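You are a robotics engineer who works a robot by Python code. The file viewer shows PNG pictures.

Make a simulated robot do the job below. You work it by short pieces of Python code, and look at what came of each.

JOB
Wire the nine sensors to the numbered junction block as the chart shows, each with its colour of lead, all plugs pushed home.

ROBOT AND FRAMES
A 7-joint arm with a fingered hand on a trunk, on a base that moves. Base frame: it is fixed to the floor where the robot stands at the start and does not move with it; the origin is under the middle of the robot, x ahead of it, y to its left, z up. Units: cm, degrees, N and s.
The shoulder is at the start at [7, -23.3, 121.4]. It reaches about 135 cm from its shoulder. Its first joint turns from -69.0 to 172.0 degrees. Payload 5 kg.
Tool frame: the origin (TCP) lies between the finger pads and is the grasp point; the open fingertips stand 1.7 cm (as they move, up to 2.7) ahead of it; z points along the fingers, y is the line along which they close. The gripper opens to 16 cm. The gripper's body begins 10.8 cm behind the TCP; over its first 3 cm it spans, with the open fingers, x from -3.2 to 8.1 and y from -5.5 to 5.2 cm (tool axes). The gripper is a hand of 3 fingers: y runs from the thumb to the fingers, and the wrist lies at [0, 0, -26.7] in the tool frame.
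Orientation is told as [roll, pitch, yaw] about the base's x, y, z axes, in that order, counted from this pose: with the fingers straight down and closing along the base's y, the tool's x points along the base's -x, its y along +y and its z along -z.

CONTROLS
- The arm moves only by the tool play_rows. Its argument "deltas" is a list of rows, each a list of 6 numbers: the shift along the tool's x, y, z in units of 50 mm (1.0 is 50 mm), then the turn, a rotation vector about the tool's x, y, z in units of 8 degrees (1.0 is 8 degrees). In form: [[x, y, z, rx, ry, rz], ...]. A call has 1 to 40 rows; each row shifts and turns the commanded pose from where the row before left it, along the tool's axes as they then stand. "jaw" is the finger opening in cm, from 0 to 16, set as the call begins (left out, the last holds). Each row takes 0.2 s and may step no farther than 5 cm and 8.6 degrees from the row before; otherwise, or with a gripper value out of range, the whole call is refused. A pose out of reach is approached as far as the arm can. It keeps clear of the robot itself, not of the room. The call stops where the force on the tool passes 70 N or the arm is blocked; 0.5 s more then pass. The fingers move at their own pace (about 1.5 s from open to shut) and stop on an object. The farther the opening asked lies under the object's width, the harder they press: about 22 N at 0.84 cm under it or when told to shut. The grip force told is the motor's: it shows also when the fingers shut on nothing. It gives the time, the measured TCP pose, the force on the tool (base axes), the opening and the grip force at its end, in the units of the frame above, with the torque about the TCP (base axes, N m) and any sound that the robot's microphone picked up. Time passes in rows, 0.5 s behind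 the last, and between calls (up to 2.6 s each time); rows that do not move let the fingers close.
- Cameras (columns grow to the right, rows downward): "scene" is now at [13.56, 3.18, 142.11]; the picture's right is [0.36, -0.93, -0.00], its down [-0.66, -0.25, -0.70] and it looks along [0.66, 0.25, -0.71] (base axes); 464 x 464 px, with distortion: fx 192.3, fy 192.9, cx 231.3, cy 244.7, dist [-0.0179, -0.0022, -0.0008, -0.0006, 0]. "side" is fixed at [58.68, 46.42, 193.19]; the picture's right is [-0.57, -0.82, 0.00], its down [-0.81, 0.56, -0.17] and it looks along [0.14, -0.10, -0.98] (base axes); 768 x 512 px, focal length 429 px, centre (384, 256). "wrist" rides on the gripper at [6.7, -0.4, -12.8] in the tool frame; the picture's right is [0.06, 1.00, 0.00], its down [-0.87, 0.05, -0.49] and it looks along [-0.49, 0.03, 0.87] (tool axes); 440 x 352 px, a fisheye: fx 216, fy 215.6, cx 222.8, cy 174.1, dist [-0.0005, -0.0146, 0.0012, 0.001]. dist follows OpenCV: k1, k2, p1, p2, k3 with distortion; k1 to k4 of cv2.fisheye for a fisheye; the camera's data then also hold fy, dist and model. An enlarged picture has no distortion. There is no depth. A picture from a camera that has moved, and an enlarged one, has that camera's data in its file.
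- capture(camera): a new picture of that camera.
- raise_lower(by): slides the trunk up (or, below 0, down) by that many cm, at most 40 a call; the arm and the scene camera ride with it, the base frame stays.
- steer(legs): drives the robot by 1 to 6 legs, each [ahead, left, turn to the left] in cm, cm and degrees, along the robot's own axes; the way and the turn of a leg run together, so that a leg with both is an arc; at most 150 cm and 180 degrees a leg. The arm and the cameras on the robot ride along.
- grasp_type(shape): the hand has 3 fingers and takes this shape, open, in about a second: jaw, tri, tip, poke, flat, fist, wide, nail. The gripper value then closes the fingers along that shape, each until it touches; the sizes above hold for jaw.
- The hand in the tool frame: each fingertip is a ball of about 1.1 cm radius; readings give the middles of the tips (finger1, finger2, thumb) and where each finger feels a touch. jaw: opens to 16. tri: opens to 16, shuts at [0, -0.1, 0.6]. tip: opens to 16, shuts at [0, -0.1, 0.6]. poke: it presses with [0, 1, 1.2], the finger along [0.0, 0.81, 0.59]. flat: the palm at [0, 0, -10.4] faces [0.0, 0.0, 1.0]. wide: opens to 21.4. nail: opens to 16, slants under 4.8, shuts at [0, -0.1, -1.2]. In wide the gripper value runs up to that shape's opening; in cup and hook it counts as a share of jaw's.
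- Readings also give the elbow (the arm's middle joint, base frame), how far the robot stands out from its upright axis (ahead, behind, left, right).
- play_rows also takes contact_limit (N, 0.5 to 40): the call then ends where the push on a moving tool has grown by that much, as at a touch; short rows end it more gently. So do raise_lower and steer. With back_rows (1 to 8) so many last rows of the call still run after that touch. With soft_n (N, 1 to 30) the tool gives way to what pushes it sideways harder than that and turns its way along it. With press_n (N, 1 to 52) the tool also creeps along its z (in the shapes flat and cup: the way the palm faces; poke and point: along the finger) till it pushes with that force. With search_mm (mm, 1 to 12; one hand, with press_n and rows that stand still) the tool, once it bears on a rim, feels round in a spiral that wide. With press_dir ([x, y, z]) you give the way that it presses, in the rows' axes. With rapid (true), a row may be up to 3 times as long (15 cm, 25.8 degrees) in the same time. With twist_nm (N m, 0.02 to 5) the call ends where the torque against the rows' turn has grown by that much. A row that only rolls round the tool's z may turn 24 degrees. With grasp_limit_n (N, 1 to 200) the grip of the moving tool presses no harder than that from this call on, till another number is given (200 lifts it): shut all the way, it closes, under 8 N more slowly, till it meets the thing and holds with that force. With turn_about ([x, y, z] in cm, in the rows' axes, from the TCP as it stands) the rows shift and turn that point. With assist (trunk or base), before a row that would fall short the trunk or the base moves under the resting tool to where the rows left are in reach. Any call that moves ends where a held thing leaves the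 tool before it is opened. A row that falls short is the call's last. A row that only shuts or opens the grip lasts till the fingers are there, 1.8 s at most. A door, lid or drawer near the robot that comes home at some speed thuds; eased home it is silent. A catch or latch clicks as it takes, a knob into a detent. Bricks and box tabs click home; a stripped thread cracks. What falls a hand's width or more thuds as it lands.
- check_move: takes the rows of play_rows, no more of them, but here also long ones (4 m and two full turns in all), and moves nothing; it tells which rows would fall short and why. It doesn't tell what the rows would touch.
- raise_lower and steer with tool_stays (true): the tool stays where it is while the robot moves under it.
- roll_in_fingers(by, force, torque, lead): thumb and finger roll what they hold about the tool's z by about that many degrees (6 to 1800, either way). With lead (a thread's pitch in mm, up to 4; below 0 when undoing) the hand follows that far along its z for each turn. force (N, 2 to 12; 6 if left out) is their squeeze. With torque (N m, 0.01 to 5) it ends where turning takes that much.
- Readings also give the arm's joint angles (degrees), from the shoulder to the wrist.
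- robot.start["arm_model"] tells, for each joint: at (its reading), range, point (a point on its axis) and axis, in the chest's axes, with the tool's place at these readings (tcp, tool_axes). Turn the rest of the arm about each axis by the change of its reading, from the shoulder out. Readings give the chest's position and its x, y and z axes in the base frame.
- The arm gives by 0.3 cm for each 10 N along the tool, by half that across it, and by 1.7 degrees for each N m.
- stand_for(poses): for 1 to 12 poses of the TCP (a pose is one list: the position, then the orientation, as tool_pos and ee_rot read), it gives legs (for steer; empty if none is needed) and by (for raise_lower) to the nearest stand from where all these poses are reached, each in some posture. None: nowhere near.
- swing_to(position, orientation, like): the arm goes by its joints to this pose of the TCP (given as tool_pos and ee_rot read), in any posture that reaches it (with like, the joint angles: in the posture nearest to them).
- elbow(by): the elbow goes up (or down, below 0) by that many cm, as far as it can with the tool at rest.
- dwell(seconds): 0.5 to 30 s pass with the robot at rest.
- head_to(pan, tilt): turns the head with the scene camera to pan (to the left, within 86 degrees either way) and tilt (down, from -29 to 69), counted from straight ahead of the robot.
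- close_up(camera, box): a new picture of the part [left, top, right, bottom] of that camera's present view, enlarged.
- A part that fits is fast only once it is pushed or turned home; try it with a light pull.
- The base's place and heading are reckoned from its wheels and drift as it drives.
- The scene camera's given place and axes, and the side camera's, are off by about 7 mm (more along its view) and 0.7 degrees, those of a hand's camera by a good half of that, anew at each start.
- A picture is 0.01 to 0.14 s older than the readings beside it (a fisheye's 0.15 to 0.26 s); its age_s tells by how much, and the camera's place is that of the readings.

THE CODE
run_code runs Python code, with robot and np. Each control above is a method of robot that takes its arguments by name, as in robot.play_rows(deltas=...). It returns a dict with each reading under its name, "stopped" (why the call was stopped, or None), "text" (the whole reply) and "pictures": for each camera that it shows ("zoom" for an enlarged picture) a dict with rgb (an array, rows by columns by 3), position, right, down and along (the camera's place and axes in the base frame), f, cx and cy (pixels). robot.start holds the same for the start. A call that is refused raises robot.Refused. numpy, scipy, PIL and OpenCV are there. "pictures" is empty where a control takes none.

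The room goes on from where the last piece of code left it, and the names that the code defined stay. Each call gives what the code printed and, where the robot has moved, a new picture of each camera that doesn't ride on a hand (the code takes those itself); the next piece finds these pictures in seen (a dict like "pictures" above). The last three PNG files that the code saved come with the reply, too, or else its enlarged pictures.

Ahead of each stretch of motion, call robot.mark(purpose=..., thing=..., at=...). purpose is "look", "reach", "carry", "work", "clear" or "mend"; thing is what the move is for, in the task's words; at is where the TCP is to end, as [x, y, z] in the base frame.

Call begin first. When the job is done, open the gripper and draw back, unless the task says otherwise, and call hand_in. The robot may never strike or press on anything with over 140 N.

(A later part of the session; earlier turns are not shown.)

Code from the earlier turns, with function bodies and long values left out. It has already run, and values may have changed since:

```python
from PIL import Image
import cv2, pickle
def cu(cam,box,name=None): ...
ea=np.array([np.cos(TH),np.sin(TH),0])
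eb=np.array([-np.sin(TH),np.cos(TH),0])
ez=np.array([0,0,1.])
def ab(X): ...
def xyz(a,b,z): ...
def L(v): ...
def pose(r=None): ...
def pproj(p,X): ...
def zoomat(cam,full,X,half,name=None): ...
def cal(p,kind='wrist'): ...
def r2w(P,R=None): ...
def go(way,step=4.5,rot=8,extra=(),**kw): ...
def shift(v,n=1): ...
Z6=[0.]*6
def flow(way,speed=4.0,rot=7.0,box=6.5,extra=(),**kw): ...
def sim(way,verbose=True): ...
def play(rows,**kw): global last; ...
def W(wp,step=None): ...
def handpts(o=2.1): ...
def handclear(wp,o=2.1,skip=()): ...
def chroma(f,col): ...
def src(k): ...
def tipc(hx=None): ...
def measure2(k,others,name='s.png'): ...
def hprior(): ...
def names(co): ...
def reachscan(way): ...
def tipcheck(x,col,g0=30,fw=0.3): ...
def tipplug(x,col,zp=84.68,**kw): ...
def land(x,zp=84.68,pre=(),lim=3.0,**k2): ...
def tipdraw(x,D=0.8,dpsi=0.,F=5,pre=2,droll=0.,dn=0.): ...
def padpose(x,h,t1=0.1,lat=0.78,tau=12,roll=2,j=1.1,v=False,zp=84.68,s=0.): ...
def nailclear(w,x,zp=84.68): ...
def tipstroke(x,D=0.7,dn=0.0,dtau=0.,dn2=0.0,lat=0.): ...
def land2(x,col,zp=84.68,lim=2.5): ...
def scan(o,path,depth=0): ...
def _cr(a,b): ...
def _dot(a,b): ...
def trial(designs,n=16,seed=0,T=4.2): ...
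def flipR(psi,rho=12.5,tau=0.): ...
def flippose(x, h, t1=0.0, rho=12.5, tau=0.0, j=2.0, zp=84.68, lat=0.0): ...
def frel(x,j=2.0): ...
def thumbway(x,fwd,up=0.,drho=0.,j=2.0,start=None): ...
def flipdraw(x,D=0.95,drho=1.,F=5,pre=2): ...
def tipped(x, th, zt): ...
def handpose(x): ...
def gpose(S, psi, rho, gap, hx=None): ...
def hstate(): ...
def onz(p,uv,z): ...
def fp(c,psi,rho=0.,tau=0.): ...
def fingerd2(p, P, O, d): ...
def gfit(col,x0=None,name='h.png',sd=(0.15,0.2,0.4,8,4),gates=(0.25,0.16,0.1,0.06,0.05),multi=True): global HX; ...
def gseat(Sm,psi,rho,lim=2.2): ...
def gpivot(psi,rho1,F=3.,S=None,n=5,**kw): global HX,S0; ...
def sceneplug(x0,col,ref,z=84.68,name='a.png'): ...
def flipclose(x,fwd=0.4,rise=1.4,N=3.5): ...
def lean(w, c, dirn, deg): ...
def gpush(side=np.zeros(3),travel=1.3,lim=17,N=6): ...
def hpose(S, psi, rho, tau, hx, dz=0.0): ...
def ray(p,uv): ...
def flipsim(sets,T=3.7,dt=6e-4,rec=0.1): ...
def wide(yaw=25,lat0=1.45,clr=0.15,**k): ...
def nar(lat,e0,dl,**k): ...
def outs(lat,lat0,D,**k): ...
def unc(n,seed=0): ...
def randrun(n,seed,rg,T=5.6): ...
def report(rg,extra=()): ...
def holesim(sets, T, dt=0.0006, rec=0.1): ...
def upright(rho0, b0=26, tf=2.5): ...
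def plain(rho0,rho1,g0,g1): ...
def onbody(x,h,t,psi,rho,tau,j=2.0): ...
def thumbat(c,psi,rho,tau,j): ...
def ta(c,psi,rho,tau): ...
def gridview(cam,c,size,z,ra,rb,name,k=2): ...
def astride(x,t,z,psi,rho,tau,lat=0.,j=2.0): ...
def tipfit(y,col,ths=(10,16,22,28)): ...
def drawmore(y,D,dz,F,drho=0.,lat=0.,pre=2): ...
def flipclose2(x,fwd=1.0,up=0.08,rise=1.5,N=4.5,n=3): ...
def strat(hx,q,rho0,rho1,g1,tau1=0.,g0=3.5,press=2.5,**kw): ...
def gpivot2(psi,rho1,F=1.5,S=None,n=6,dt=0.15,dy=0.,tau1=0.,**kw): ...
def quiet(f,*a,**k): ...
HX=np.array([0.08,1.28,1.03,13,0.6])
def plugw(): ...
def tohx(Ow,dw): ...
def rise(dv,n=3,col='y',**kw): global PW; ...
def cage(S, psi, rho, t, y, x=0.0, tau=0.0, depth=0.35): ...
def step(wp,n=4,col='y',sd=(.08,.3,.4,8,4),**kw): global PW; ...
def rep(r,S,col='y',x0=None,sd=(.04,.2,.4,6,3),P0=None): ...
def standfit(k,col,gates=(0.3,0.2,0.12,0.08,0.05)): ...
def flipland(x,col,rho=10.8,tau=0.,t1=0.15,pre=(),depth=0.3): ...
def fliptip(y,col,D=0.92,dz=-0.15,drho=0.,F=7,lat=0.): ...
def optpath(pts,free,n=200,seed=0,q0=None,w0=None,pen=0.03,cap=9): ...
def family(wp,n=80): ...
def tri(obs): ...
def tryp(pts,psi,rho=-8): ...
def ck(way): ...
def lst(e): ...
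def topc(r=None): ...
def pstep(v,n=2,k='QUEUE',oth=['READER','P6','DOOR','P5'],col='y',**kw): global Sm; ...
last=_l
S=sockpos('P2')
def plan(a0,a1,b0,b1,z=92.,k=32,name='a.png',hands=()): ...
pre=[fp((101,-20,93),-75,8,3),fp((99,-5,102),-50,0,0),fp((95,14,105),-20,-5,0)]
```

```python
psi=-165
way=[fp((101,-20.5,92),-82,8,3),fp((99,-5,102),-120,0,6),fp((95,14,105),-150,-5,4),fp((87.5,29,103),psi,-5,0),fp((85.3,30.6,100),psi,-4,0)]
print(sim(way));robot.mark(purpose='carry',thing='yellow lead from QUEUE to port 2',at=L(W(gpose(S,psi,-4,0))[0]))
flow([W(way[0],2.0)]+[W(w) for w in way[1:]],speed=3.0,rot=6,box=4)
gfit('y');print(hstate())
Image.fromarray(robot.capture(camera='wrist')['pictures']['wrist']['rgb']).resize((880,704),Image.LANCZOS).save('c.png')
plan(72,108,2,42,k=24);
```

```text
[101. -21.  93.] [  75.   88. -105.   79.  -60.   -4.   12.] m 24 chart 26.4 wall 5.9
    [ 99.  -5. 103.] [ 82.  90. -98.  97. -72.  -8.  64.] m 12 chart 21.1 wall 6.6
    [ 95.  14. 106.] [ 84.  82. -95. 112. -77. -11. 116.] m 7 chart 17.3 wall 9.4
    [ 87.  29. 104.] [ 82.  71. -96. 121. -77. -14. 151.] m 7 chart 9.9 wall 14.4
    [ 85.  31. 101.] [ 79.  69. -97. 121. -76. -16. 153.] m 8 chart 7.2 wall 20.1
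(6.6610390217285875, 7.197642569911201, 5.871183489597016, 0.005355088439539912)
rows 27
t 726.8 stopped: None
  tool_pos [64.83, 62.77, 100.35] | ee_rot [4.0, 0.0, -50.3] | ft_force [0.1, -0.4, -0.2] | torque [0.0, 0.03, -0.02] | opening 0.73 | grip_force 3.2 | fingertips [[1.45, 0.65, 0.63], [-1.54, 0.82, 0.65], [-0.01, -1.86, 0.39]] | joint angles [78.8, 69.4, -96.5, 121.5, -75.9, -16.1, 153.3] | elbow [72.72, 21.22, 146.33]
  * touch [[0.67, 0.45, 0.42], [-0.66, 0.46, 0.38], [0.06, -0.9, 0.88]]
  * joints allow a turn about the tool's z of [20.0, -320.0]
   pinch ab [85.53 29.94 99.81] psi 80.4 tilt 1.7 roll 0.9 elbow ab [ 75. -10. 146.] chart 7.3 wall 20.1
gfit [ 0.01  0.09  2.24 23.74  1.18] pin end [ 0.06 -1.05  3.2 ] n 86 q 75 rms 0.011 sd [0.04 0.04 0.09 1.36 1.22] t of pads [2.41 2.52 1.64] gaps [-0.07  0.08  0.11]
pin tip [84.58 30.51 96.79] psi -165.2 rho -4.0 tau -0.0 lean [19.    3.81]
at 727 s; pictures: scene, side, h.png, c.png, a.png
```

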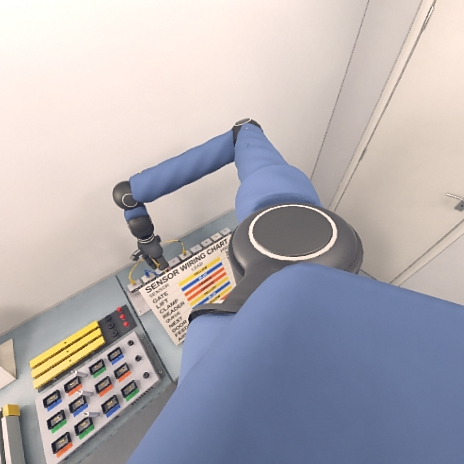

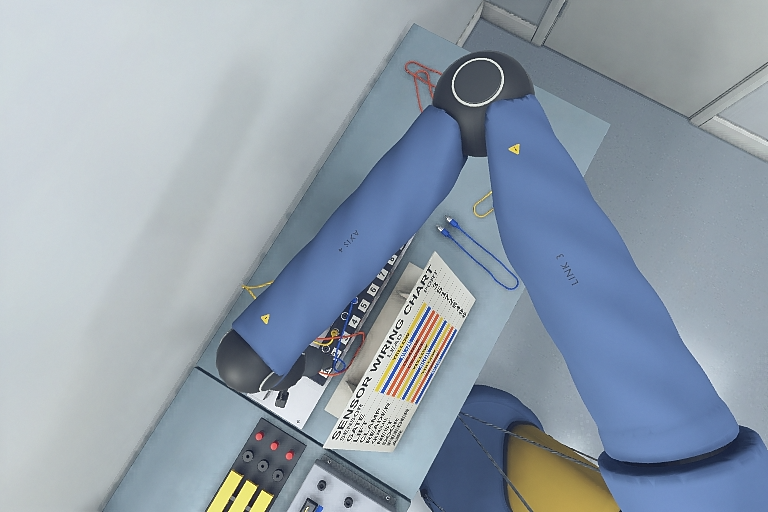

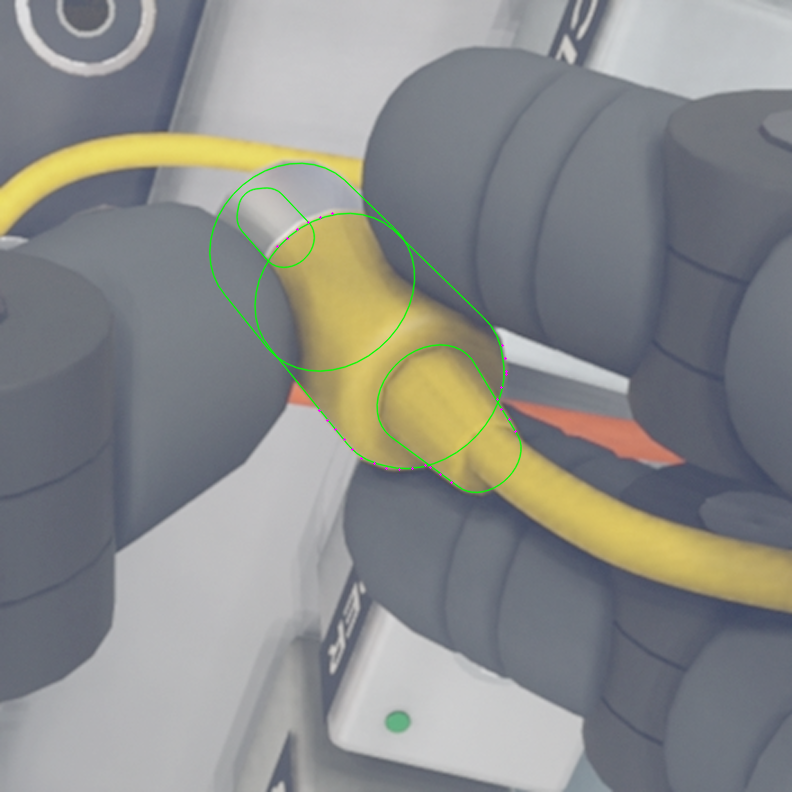

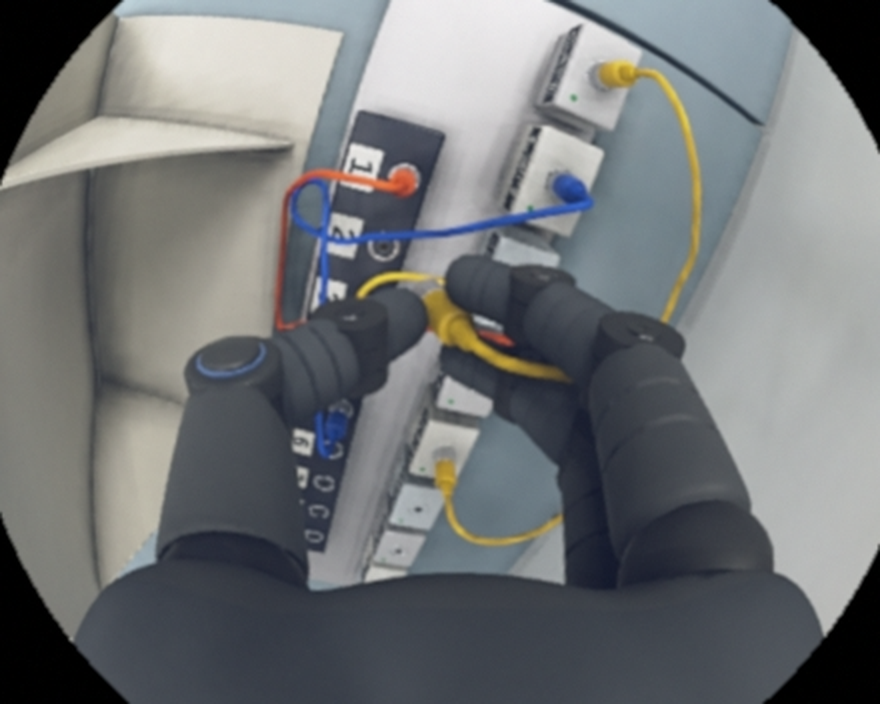

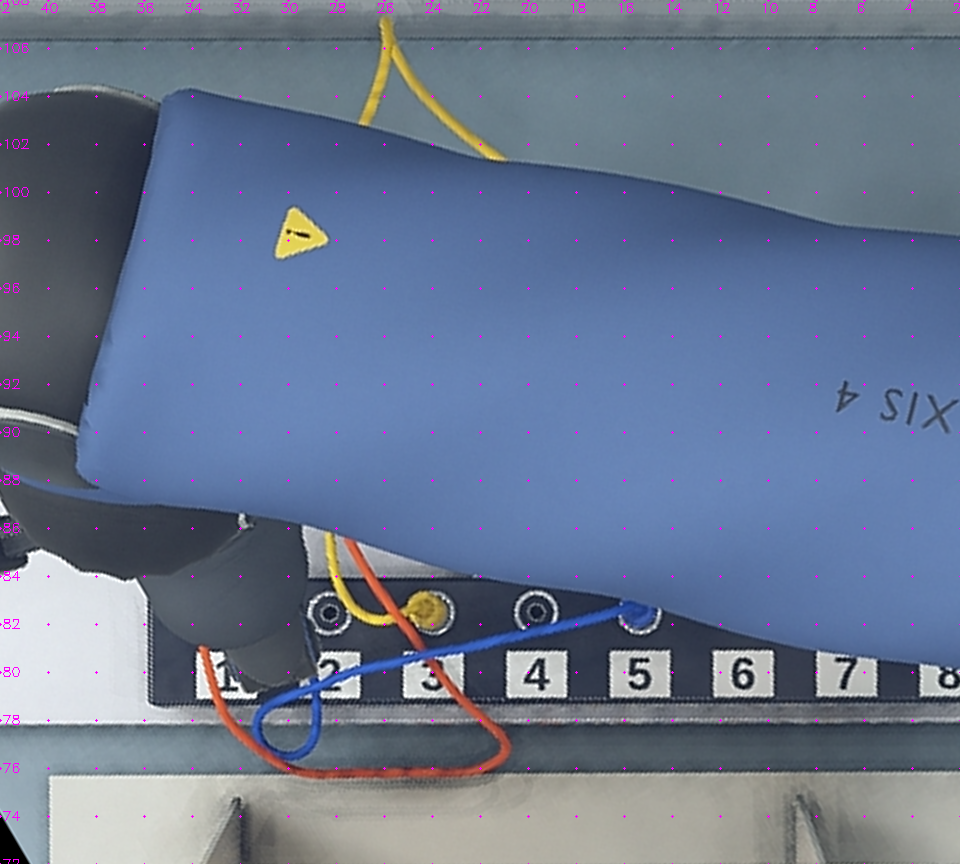

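```python
wfull=cal(robot.capture(camera='wrist')['pictures']['wrist']);pw=cal(cu('wrist',[125,60,285,220]));SP=cal(robot.capture(camera='side')['pictures']['side'],'side')['position']
def cordz(pts,col,pw,z0=92.):
    K=cv2.GaussianBlur(chroma(pw['rgb'].astype(np.float32),col),(0,0),1.0);out=[]
    for a,b in pts:
        X=xyz(a,b,z0);zs=np.arange(85,99,0.1);Xs=SP+(X-SP)[None]*((zs-SP[2])/(z0-SP[2]))[:,None];uv=np.array([pproj(pw,q) for q in Xs]);H,Wd=K.shape
        v=np.array([K[int(round(y_)),int(round(x_))] if 0<=x_<Wd-1 and 0<=y_<H-1 else -1 for x_,y_ in uv]);m=v>0.5*K.max()*0.8;seg=np.split(np.where(m)[0],np.where(np.diff(np.where(m)[0])>1)[0]+1)
        print(col,(a,b),[ab(Xs[s].mean(0)).round(1).tolist() for s in seg if len(s)])
cordz([(88,34.7),(86,33.1),(84,31.5),(82,30),(80.5,29.2),(80,26.5),(79.6,28.2)],'b',pw)
cordz([(82.2,26),(82.4,27),(83,27.7),(84,28.1),(85,28.2),(86,28.3)],'y',pw)
cordz([(88,28.6),(87,28.2),(86,27.7),(84,26.4),(81,33.6),(79,33)],'o',pw)
Image.fromarray(pw['rgb']).resize((880,880),Image.LANCZOS).save('a.png')
```

```text
b (88, 34.7) [[87.5, 34.2, 95.1]]
b (86, 33.1) [[85.7, 32.8, 94.2]]
b (84, 31.5) [[84.0, 31.5, 92.1]]
b (82, 30) [[82.2, 30.3, 89.9]]
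b (80.5, 29.2) [[80.7, 29.5, 89.7], [80.3, 29.0, 94.0]]
b (80, 26.5) [[80.1, 26.6, 90.7]]
b (79.6, 28.2) [[79.9, 28.7, 87.5], [79.7, 28.4, 90.4]]
y (82.2, 26) [[82.6, 26.3, 88.2]]
y (82.4, 27) [[82.6, 27.2, 90.2]]
y (83, 27.7) [[83.2, 27.9, 90.1]]
y (84, 28.1) [[84.2, 28.3, 89.8]]
y (85, 28.2) [[85.3, 28.4, 89.6]]
y (86, 28.3) [[86.4, 28.6, 89.2], [86.0, 28.3, 92.1]]
o (88, 28.6) [[87.5, 28.3, 95.0]]
o (87, 28.2) [[86.8, 28.0, 93.5]]
o (86, 27.7) [[86.5, 28.1, 87.9], [86.2, 27.8, 90.8]]
o (84, 26.4) [[84.7, 26.9, 86.0]]
o (81, 33.6) [[81.0, 33.6, 92.3]]
o (79, 33) [[79.1, 33.2, 90.7], [78.6, 32.1, 97.6]]
at 727 s; pictures: a.png
```

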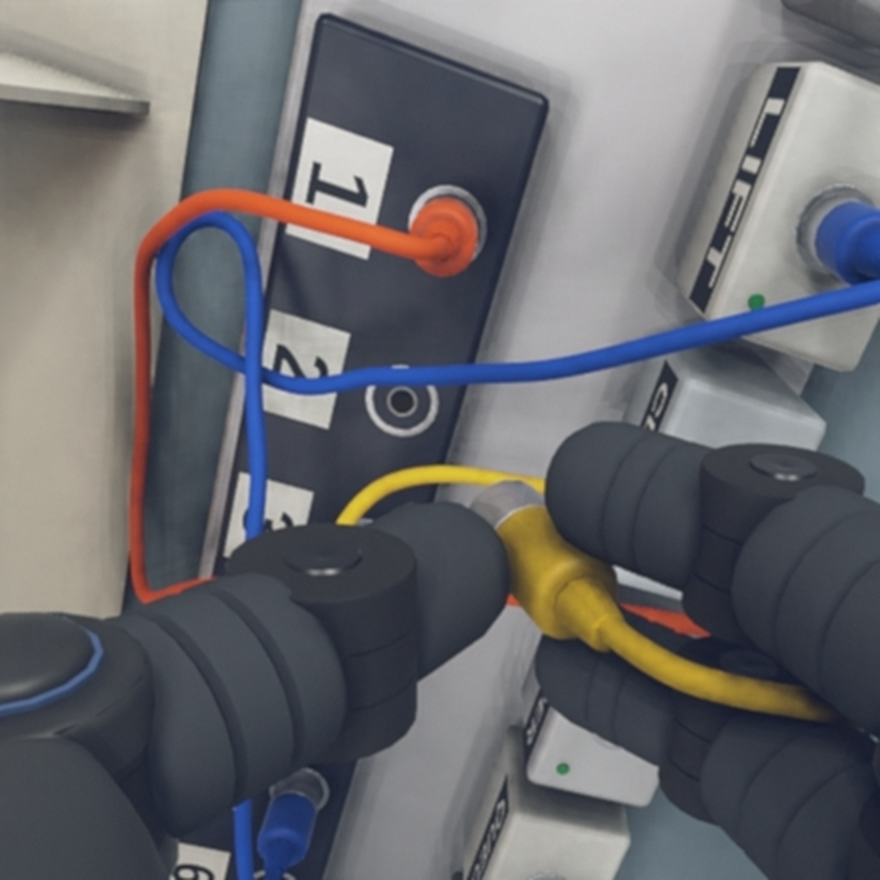

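```python
Sm=measure2('P2',['P6','P7','NEST'],name=None);print(ab(Sm))
w1=fp((85.0,30.15,94.5),psi,-4,0);w2=fp((84.9,30.15,92.3),psi,-4,0)
for w in (w1,w2): print(handclear(w,0.6))
r=go([W(w1,2.0),W(w2,0.8)],contact_limit=3)
def wv(box=[125,60,285,220],name='a.png',g=0.8):
    p=cu('wrist',box);Image.fromarray(np.clip(255*(p['rgb']/255.)**g,0,255).astype(np.uint8)).resize((880,880),Image.LANCZOS).save(name);return p
wv([150,90,300,240]);quiet(gfit,'y');print(HX,hstate())
```

```text
P2 off [-0.    0.26] q 0.58
   P6 off [-0.03  0.38] q 0.41
   P7 off [-0.02  0.42] q 0.75
   NEST off [-0.09  0.43] q 0.51
socket shift [-0.2   0.19 -0.14] rot [0.04 0.13 0.11] sd [0.03 0.03 0.09] px 0.5 ['P2', 'P6', 'P7', 'NEST']
pin end - socket [1.92 1.55 9.54]
[82.66 28.96 87.25]
sens 4.3 block 6.0 wall 19.9 table 9.7 plug 1.6 CLAMP
sens 2.6 block 3.8 wall 20.0 table 7.5 plug 0.7 CLAMP
t 730.2 stopped: None
  tool_pos [64.46, 62.02, 93.03] | ee_rot [3.9, -0.1, -50.1] | ft_force [0.3, -0.4, 1.2] | torque [-0.03, 0.0, -0.03] | opening 0.73 | grip_force 3.6 | fingertips [[1.45, 0.65, 0.63], [-1.54, 0.82, 0.65], [-0.01, -1.86, 0.39]] | joint angles [73.0, 68.3, -99.1, 118.0, -68.5, -20.8, 149.3] | elbow [72.24, 21.75, 143.75]
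  * touch [[0.74, 0.23, 0.35], [-0.75, 0.42, 0.44], [0.05, -0.92, 0.93]]
  * joints allow a turn about the tool's z of [20.0, -320.0]
   pinch ab [84.88 29.42 92.5 ] psi 80.6 tilt 1.5 roll 0.9 elbow ab [ 75. -10. 144.] chart 6.1 wall 20.0
[-0.    0.1   2.26 24.13  1.7 ] pin tip [83.91 29.99 89.46] psi -165.0 rho -3.9 tau 0.1 lean [19.54  3.59]
at 730 s; pictures: scene, side, a.png, h.png
```

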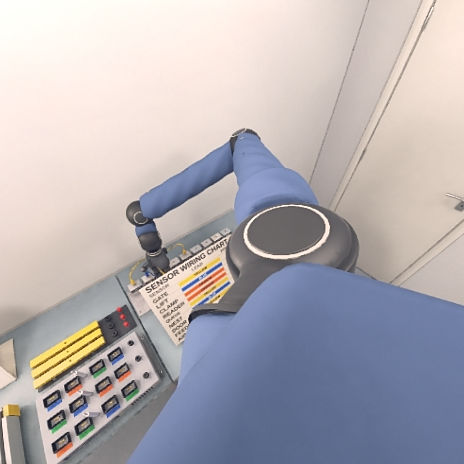

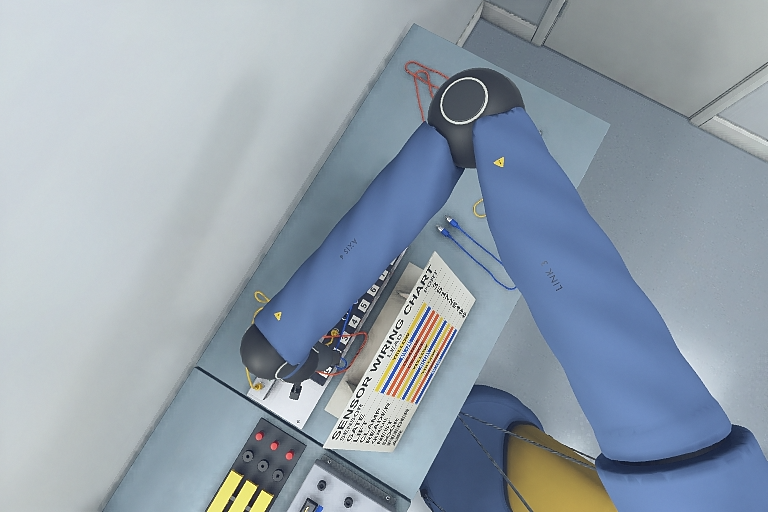

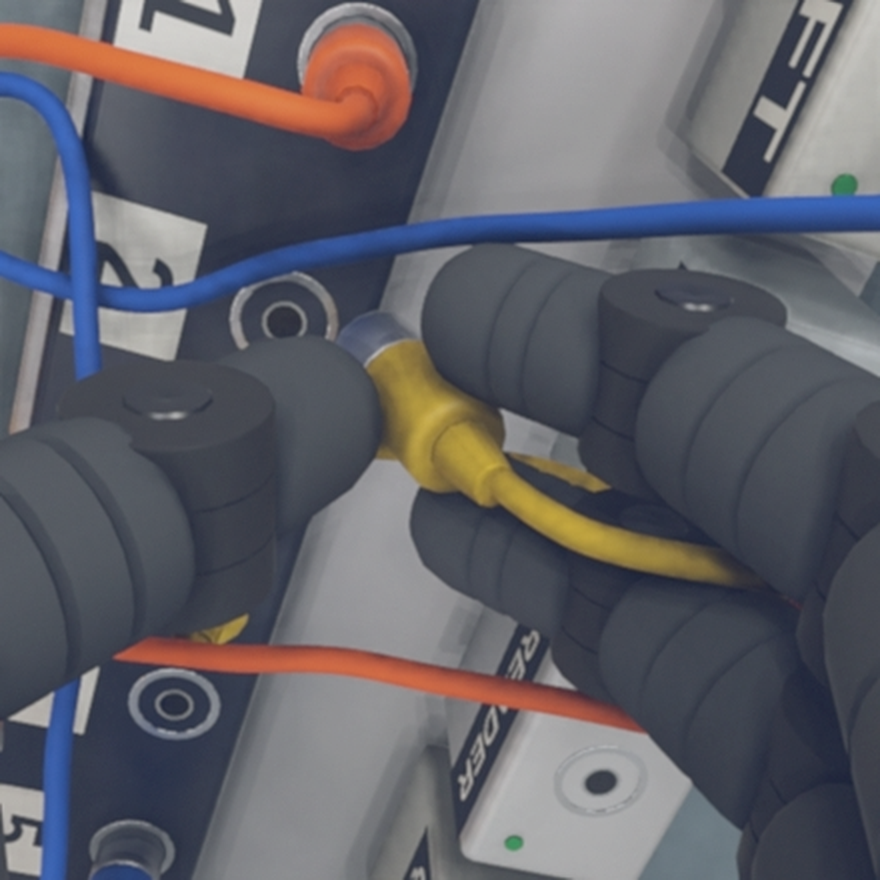

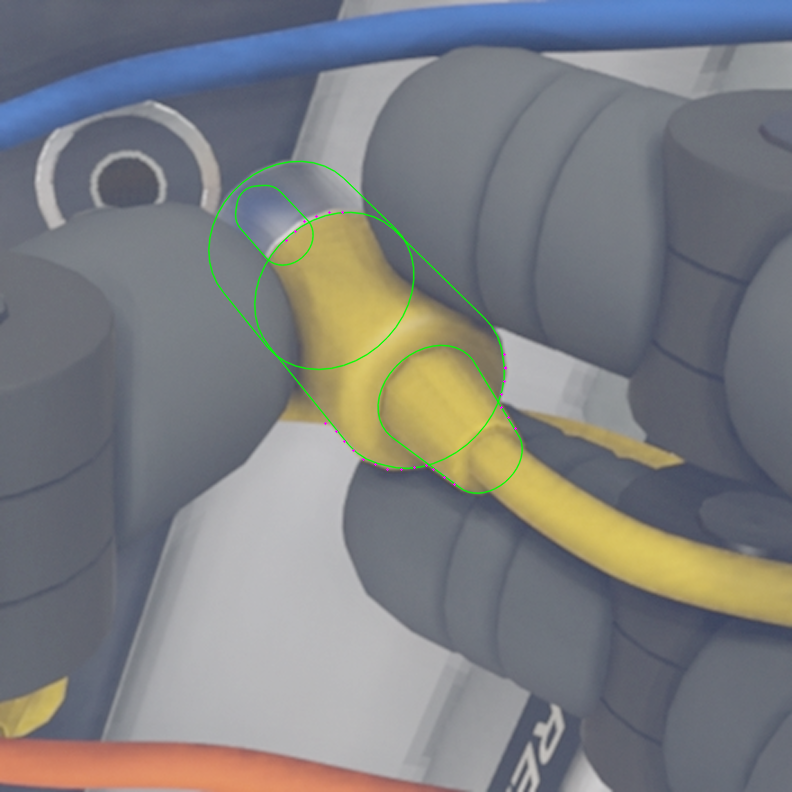

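```python
pz=cal(cu('wrist',[183,123,268,208]));P,R=r2w(*pose())
for uv in ((295,412),(560,425),(650,455)):
    for z_ in (89.5,90.0):
        X=onz(pz,np.array(uv)/1.8,z_);print(uv,ab(X).round(2),'tool',(R.T@(X-P)).round(2))
Sm=measure2('P2',['P4','P1','READER'],name='s.png');print(ab(Sm))
```

```text
(295, 412) [84.98 27.83 89.5 ] tool [-2.28 -0.61  3.5 ]
(295, 412) [84.89 28.08 90.  ] tool [-2.02 -0.6   3.  ]
(560, 425) [87.56 28.45 89.5 ] tool [-2.35  2.03  3.68]
(560, 425) [87.39 28.68 90.  ] tool [-2.09  1.96  3.17]
(650, 455) [88.56 28.39 89.5 ] tool [-2.67  2.98  3.75]
(650, 455) [88.36 28.62 90.  ] tool [-2.39  2.89  3.24]
   P2 off [0.07 0.03] q 0.36
   P4 off [0.06 0.06] q 0.68
   P1 off [0.07 0.06] q 0.29
   READER off [0.03 0.07] q 0.55
socket shift [-0.06  0.19 -0.01] rot [-0.05  0.12  0.24] sd [0.01 0.02 0.04] px 1.5 ['P2', 'P4', 'P1', 'READER']
pin end - socket [1.1  1.03 2.08]
[82.81 28.97 87.38]
at 730 s; pictures: s.png
```

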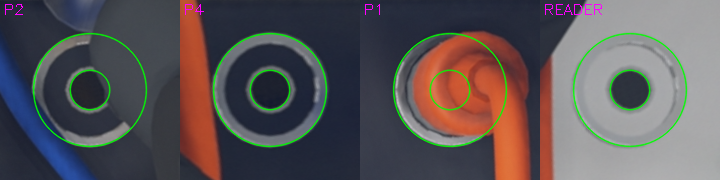

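```python
g1=gpose(Sm+0.95*eb+0.35*ea,psi,-4,0.5);g2=gpose(Sm,psi,-4,0.33)
print(handclear(g1,0.6),handclear(g2,0.6))
r=go([W(g1,0.6),W(g2,0.35)],contact_limit=3)
Sm=measure2('P2',['P4','P1','READER'],name=None);quiet(gfit,'y');print(HX,hstate(),ab(Sm));wv([150,90,300,240]);
```

```text
sens 2.0 block 2.3 wall 20.7 table 6.0 plug 0.8 CLAMP sens 2.1 block 2.2 wall 21.1 table 5.8 plug 0.9 CLAMP
t 732.0 stopped: None
  tool_pos [63.72, 60.71, 91.3] | ee_rot [3.9, -1.7, -50.2] | ft_force [-0.7, -0.7, 0.3] | torque [-0.03, -0.04, 0.03] | opening 0.73 | grip_force 3.4 | fingertips [[1.45, 0.65, 0.63], [-1.54, 0.82, 0.65], [-0.01, -1.86, 0.39]] | joint angles [72.3, 67.6, -101.2, 118.2, -68.0, -23.4, 150.1] | elbow [72.14, 22.03, 143.49]
  * touch [[0.74, 0.45, 0.49], [-0.67, 0.4, 0.36], [0.14, -0.97, 0.86]]
  * joints allow a turn about the tool's z of [20.0, -320.0]
   pinch ab [83.66 28.52 90.79] psi 80.5 tilt 0.1 roll 1.5 elbow ab [ 75.  -9. 143.] chart 4.7 wall 21.0
   P2 off [-0.01  0.11] q 0.23
   P4 off [-0.04  0.19] q 0.42
   P1 off [-0.04  0.06] q 0.25
   READER off [-0.16  0.18] q 0.14
socket shift [-0.07 -0.02 -0.04] rot [0.03 0.02 0.12] sd [0.02 0.01 0.05] px 1.1 ['P2', 'P4', 'P1']
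pin end - socket [-0.08  0.28  0.38]
[ 0.04  0.07  2.19 24.83  2.63] pin tip [82.65 29.11 87.8 ] psi -165.0 rho -3.9 tau 1.7 lean [20.02  4.26] [82.79 28.75 87.35]
at 732 s; pictures: scene, side, h.png, a.png
```

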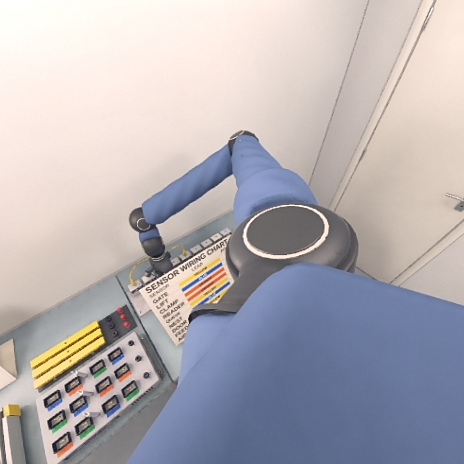

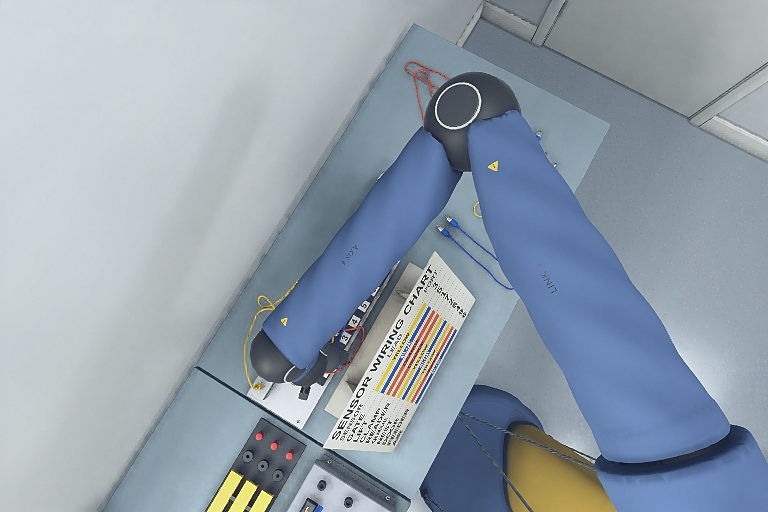

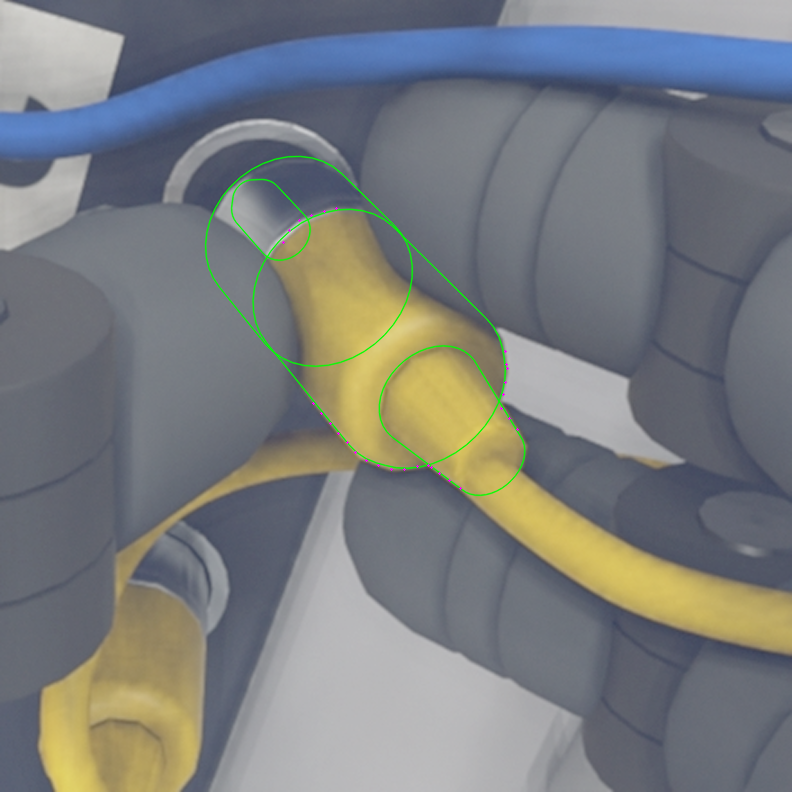

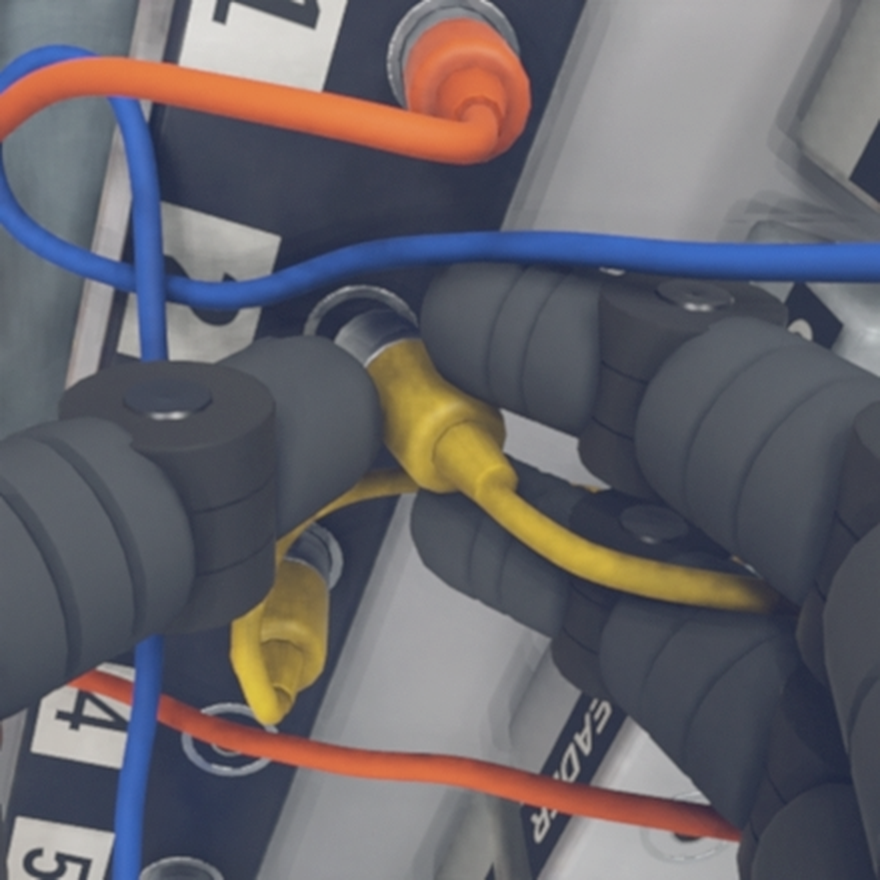

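```python
robot.mark(purpose='work',thing='yellow plug into port 2',at=L(W(gpose(Sm,psi,-4,-0.9))[0]))
go([W(gpose(Sm,psi,-4,0.25),0.2),W(gpose(Sm,psi,-4,-0.7),0.135)],rot=2.5,contact_limit=2.5)
OTH=['P4','P1','READER'];Sm=quiet(measure2,'P2',OTH);rep(last,Sm,'y')
```

```text
t 733.9 stopped: stopped in row 7: the force on the tool changed by as much as was asked; the commanded pose now lies on the row's line, as far along as the tool got
  tool_pos [63.96, 60.29, 90.62] | ee_rot [4.1, -3.0, -50.1] | ft_force [-0.6, 1.2, -0.6] | torque [0.04, -0.02, 0.03] | opening 0.56 | grip_force 4.0 | fingertips [[1.45, 0.65, 0.63], [-1.51, 0.73, 0.58], [0.01, -1.79, 0.39]] | joint angles [71.9, 67.2, -101.4, 117.9, -68.5, -24.3, 150.3] | elbow [72.05, 22.57, 142.99]
  * touch [[0.73, 0.31, 0.59], [-0.7, 0.59, 0.25], [0.11, -0.82, 0.77]]
  * joints allow a turn about the tool's z of [20.0, -320.0]
  * stopped in row 7 the force on the tool changed by as much as was asked; the commanded pose now lies on the row's line, as far along as the tool got
   pinch ab [83.7  28.03 90.12] psi 80.6 tilt -1.0 roll 2.2 elbow ab [ 75.  -9. 143.] chart 4.5 wall 21.1
heard None stopped in row 7: the force on the tool changed by F [-0.04  1.34 -0.6 ] z 90.62 hx [ 0.05  0.12  2.08 20.19  5.63] pin [ 0.23 -0.09 -0.12] lean [16.   1.4] tips y [0.65, 0.73, -1.79] g 4.0 th [0.11, -0.82, 0.77]
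at 734 s; pictures: scene, side, s.png, h.png
```

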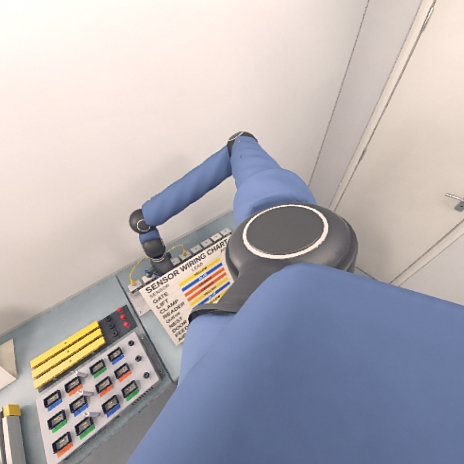

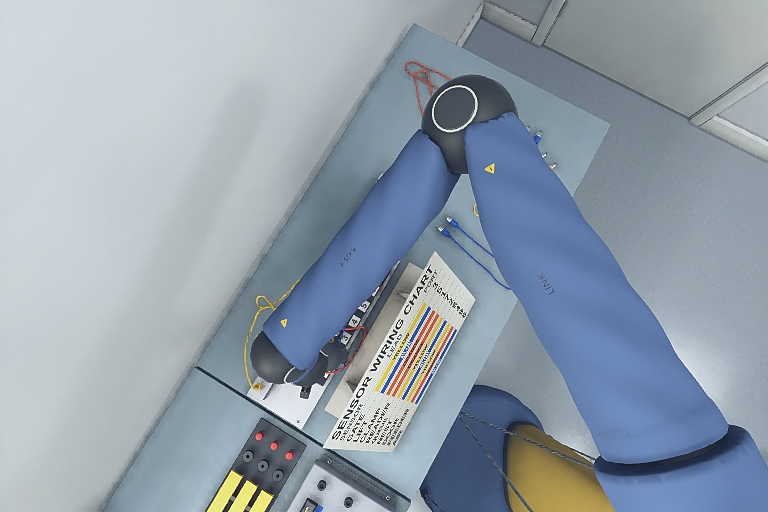

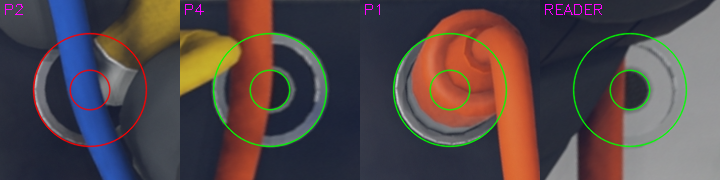

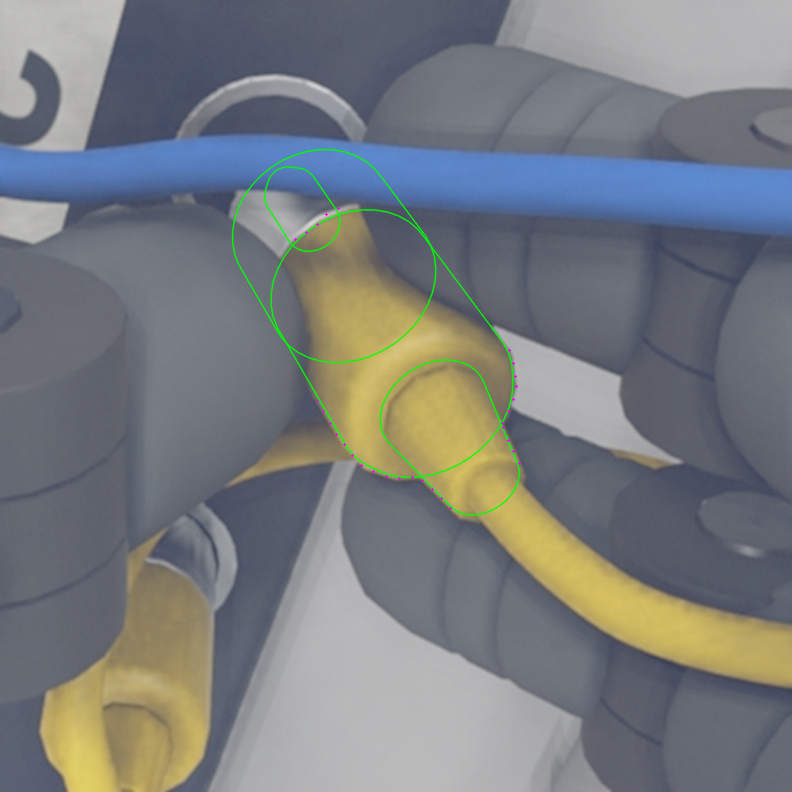

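```python
pz=cal(cu('wrist',[183,123,268,208]));Sp=onz(pz,np.array([271,165])/1.8,87.36);P,R=r2w(*pose());print(ab(Sp),ab(Sm),'pin',ab(P+R@tipc()-Sp)-[0,0,0.3])
Sm=Sp
go([W(gpose(Sm,psi,-4,-0.12),0.15)],rot=2.5)
hx=gpivot2(psi,-3,F=2.2,S=Sm,n=6,dt=0.08,tau1=3.)
Sm=quiet(measure2,'P2',OTH);rep(last,Sm,'y',x0=hx,sd=(.06,.2,.4,6,3));print(ab(Sm));wv([150,90,300,240]);
```

```text
[82.88 28.9  87.36] [82.74 28.86 87.27] pin [ 0.09 -0.13 -0.2 ]
t 734.9 stopped: None
  tool_pos [63.76, 60.42, 90.96] | ee_rot [3.9, -5.8, -50.1] | ft_force [0.5, 0.2, -0.8] | torque [0.01, 0.0, 0.06] | opening 0.6 | grip_force 3.5 | fingertips [[1.45, 0.65, 0.63], [-1.51, 0.73, 0.58], [0.01, -1.79, 0.39]] | joint angles [72.5, 65.1, -101.7, 117.9, -72.2, -25.6, 153.8] | elbow [72.58, 24.75, 142.66]
  * touch [[0.72, 0.42, 0.53], [-0.67, 0.44, 0.44], [0.07, -0.8, 0.81]]
  * joints allow a turn about the tool's z of [20.0, -330.0]
   pinch ab [83.58 28.21 90.5 ] psi 80.8 tilt -3.7 roll 3.2 elbow ab [ 76.  -7. 143.] chart 4.3 wall 21.3
pivot None [1.58 1.03 1.7 ] 0.46 4.1 None [[1.45, 0.65, 0.63], [-1.52, 0.62, 0.5], [0.02, -1.69, 0.4]] [[0.76, 0.42, 0.62], [-0.62, 0.4, 0.43], [0.16, -0.7, 0.58]]
heard None None F [1.58 1.03 1.7 ] z 90.85 hx [0.03 0.16 1.96 8.07 1.61] pin [0.03 0.02 0.04] lean [4.5 2.8] tips y [0.65, 0.62, -1.69] g 4.1 th [0.16, -0.7, 0.58]
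[82.83 28.93 87.37]
at 737 s; pictures: scene, side, s.png, h.png, a.png
```

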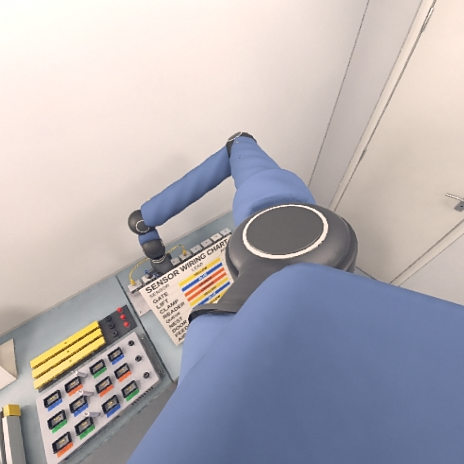

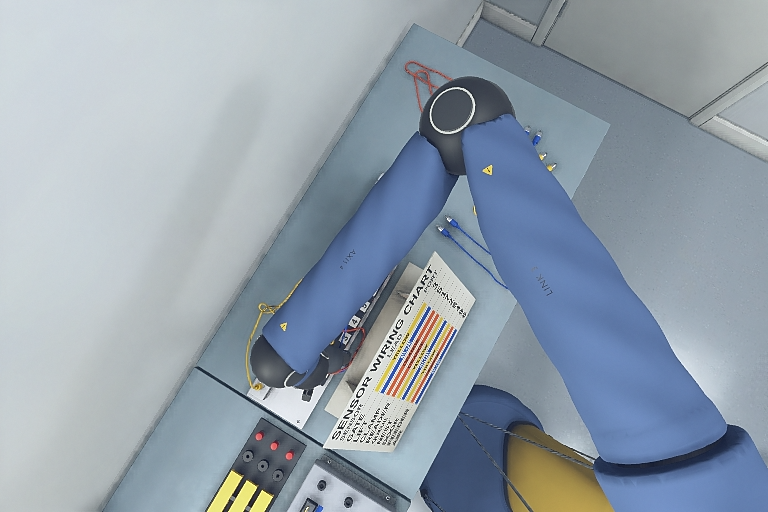

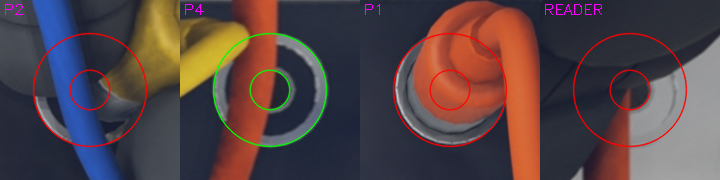

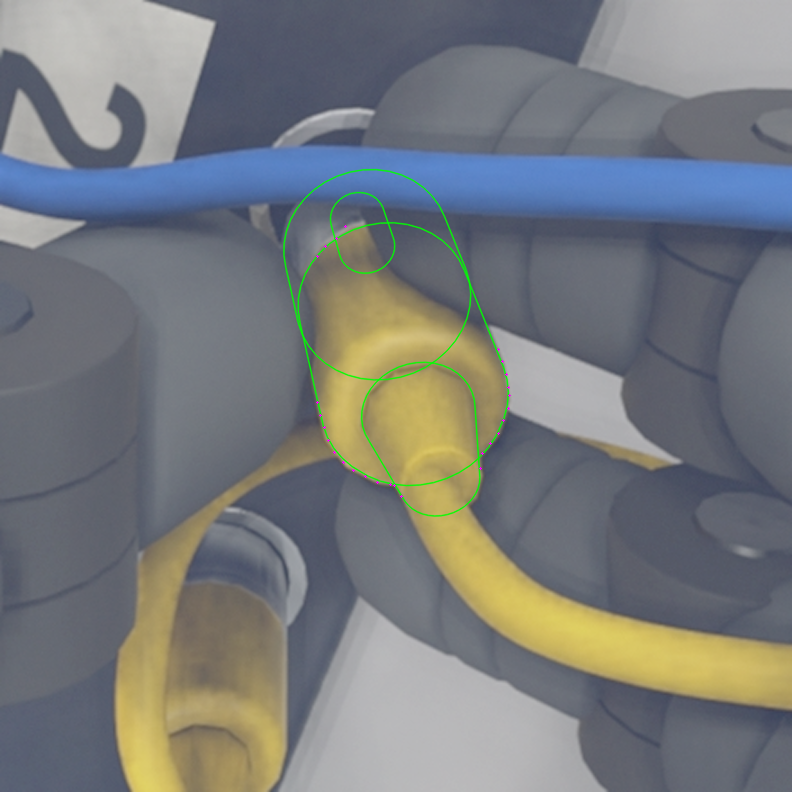

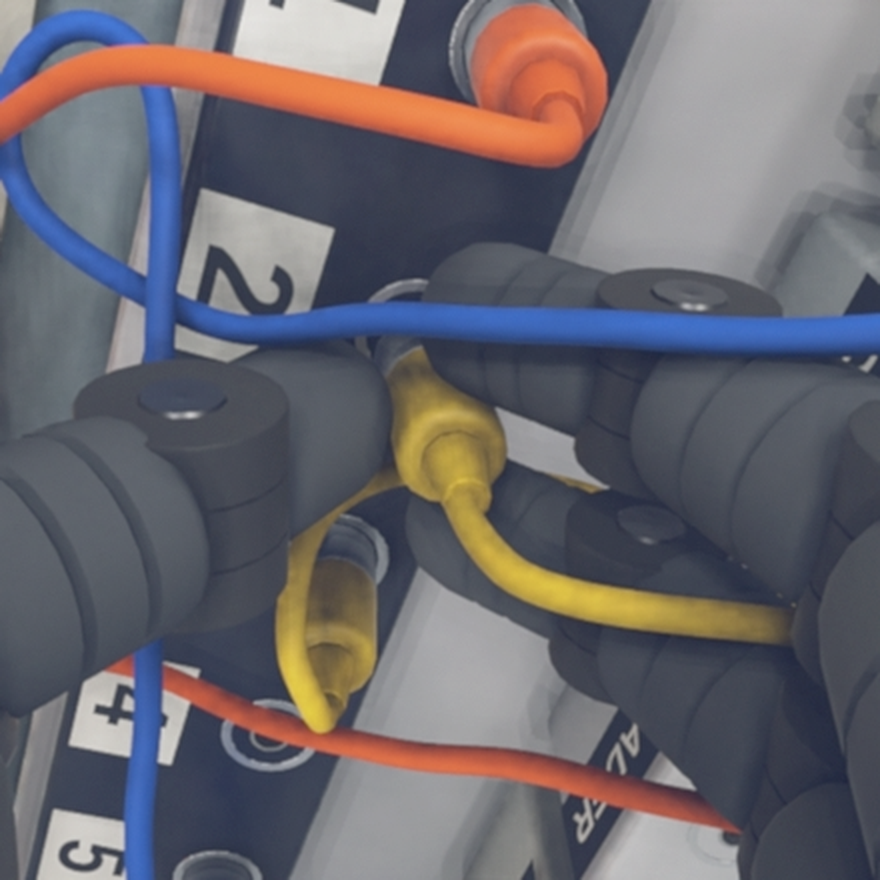

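```python
def ringS(k,guess=None):
    # socket from whatever arc of its ring shows
    return quiet(measure2,k,OTH)
P0=pose()[0].copy();r=play(shift(0.06*ea+0.02*eb-0.36*ez,3)+[Z6]*2);print('down %.2f'%(P0[2]-pose()[0][2]),r.get('touch'))
rep(r,Sm,'y',sd=(.06,.2,.3,6,3))
```

```text
down 0.29 [[0.68, 0.36, 0.59], [-0.7, 0.4, 0.59], [0.02, -0.66, 0.6]]
heard None None F [1.25 0.88 4.12] z 90.56 hx [0.02 0.15 1.83 7.28 0.93] pin [-0.12 -0.09 -0.13] lean [3.6 3.2] tips y [0.65, 0.62, -1.69] g 3.6 th [0.02, -0.66, 0.6]
at 738 s; pictures: scene, side, h.png
```

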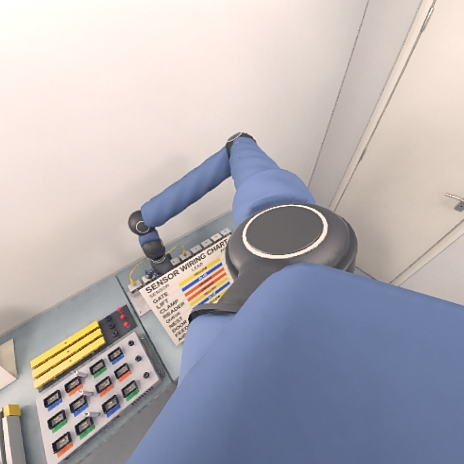

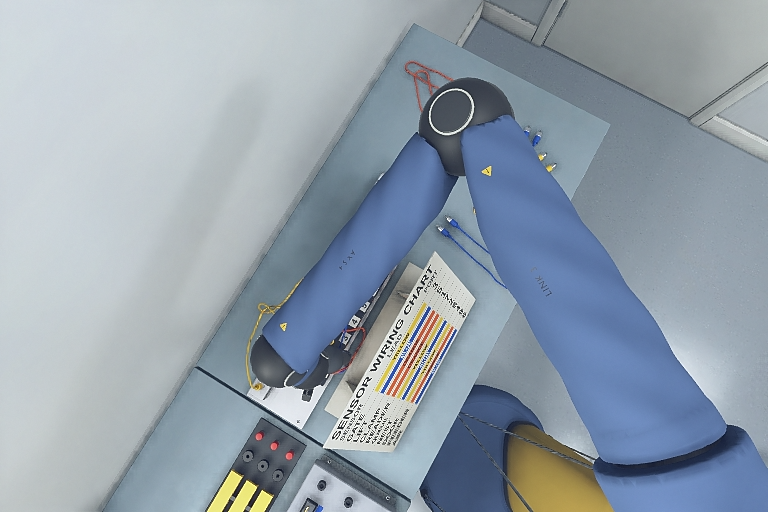

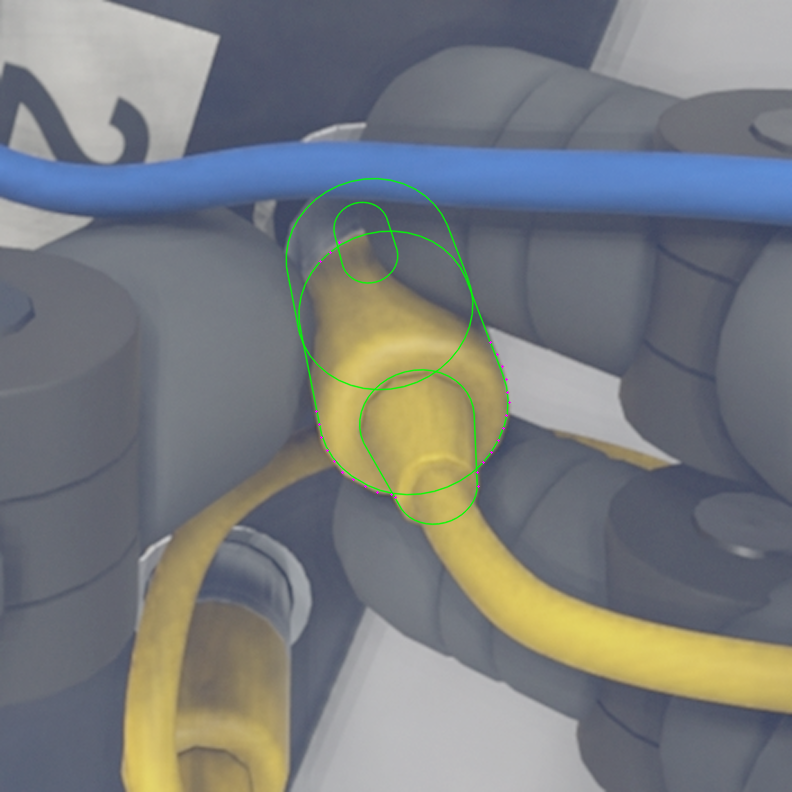

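```python
P0=pose()[0].copy();r=play(shift(0.13*ea+0.13*eb-0.08*ez,2)+[Z6]*3);print('down %.2f'%(P0[2]-pose()[0][2]),r.get('touch'))
rep(r,Sm,'y',sd=(.06,.2,.3,6,3))
```

```text
down 0.02 [[0.66, 0.45, 0.61], [-0.68, 0.4, 0.46], [-0.02, -0.66, 0.62]]
heard None None F [0.14 0.38 4.79] z 90.54 hx [0.02 0.14 1.81 9.06 0.75] pin [-0.02 -0.07 -0.12] lean [5.2 3.8] tips y [0.65, 0.62, -1.69] g 3.6 th [-0.02, -0.66, 0.62]
at 739 s; pictures: scene, side, h.png
```

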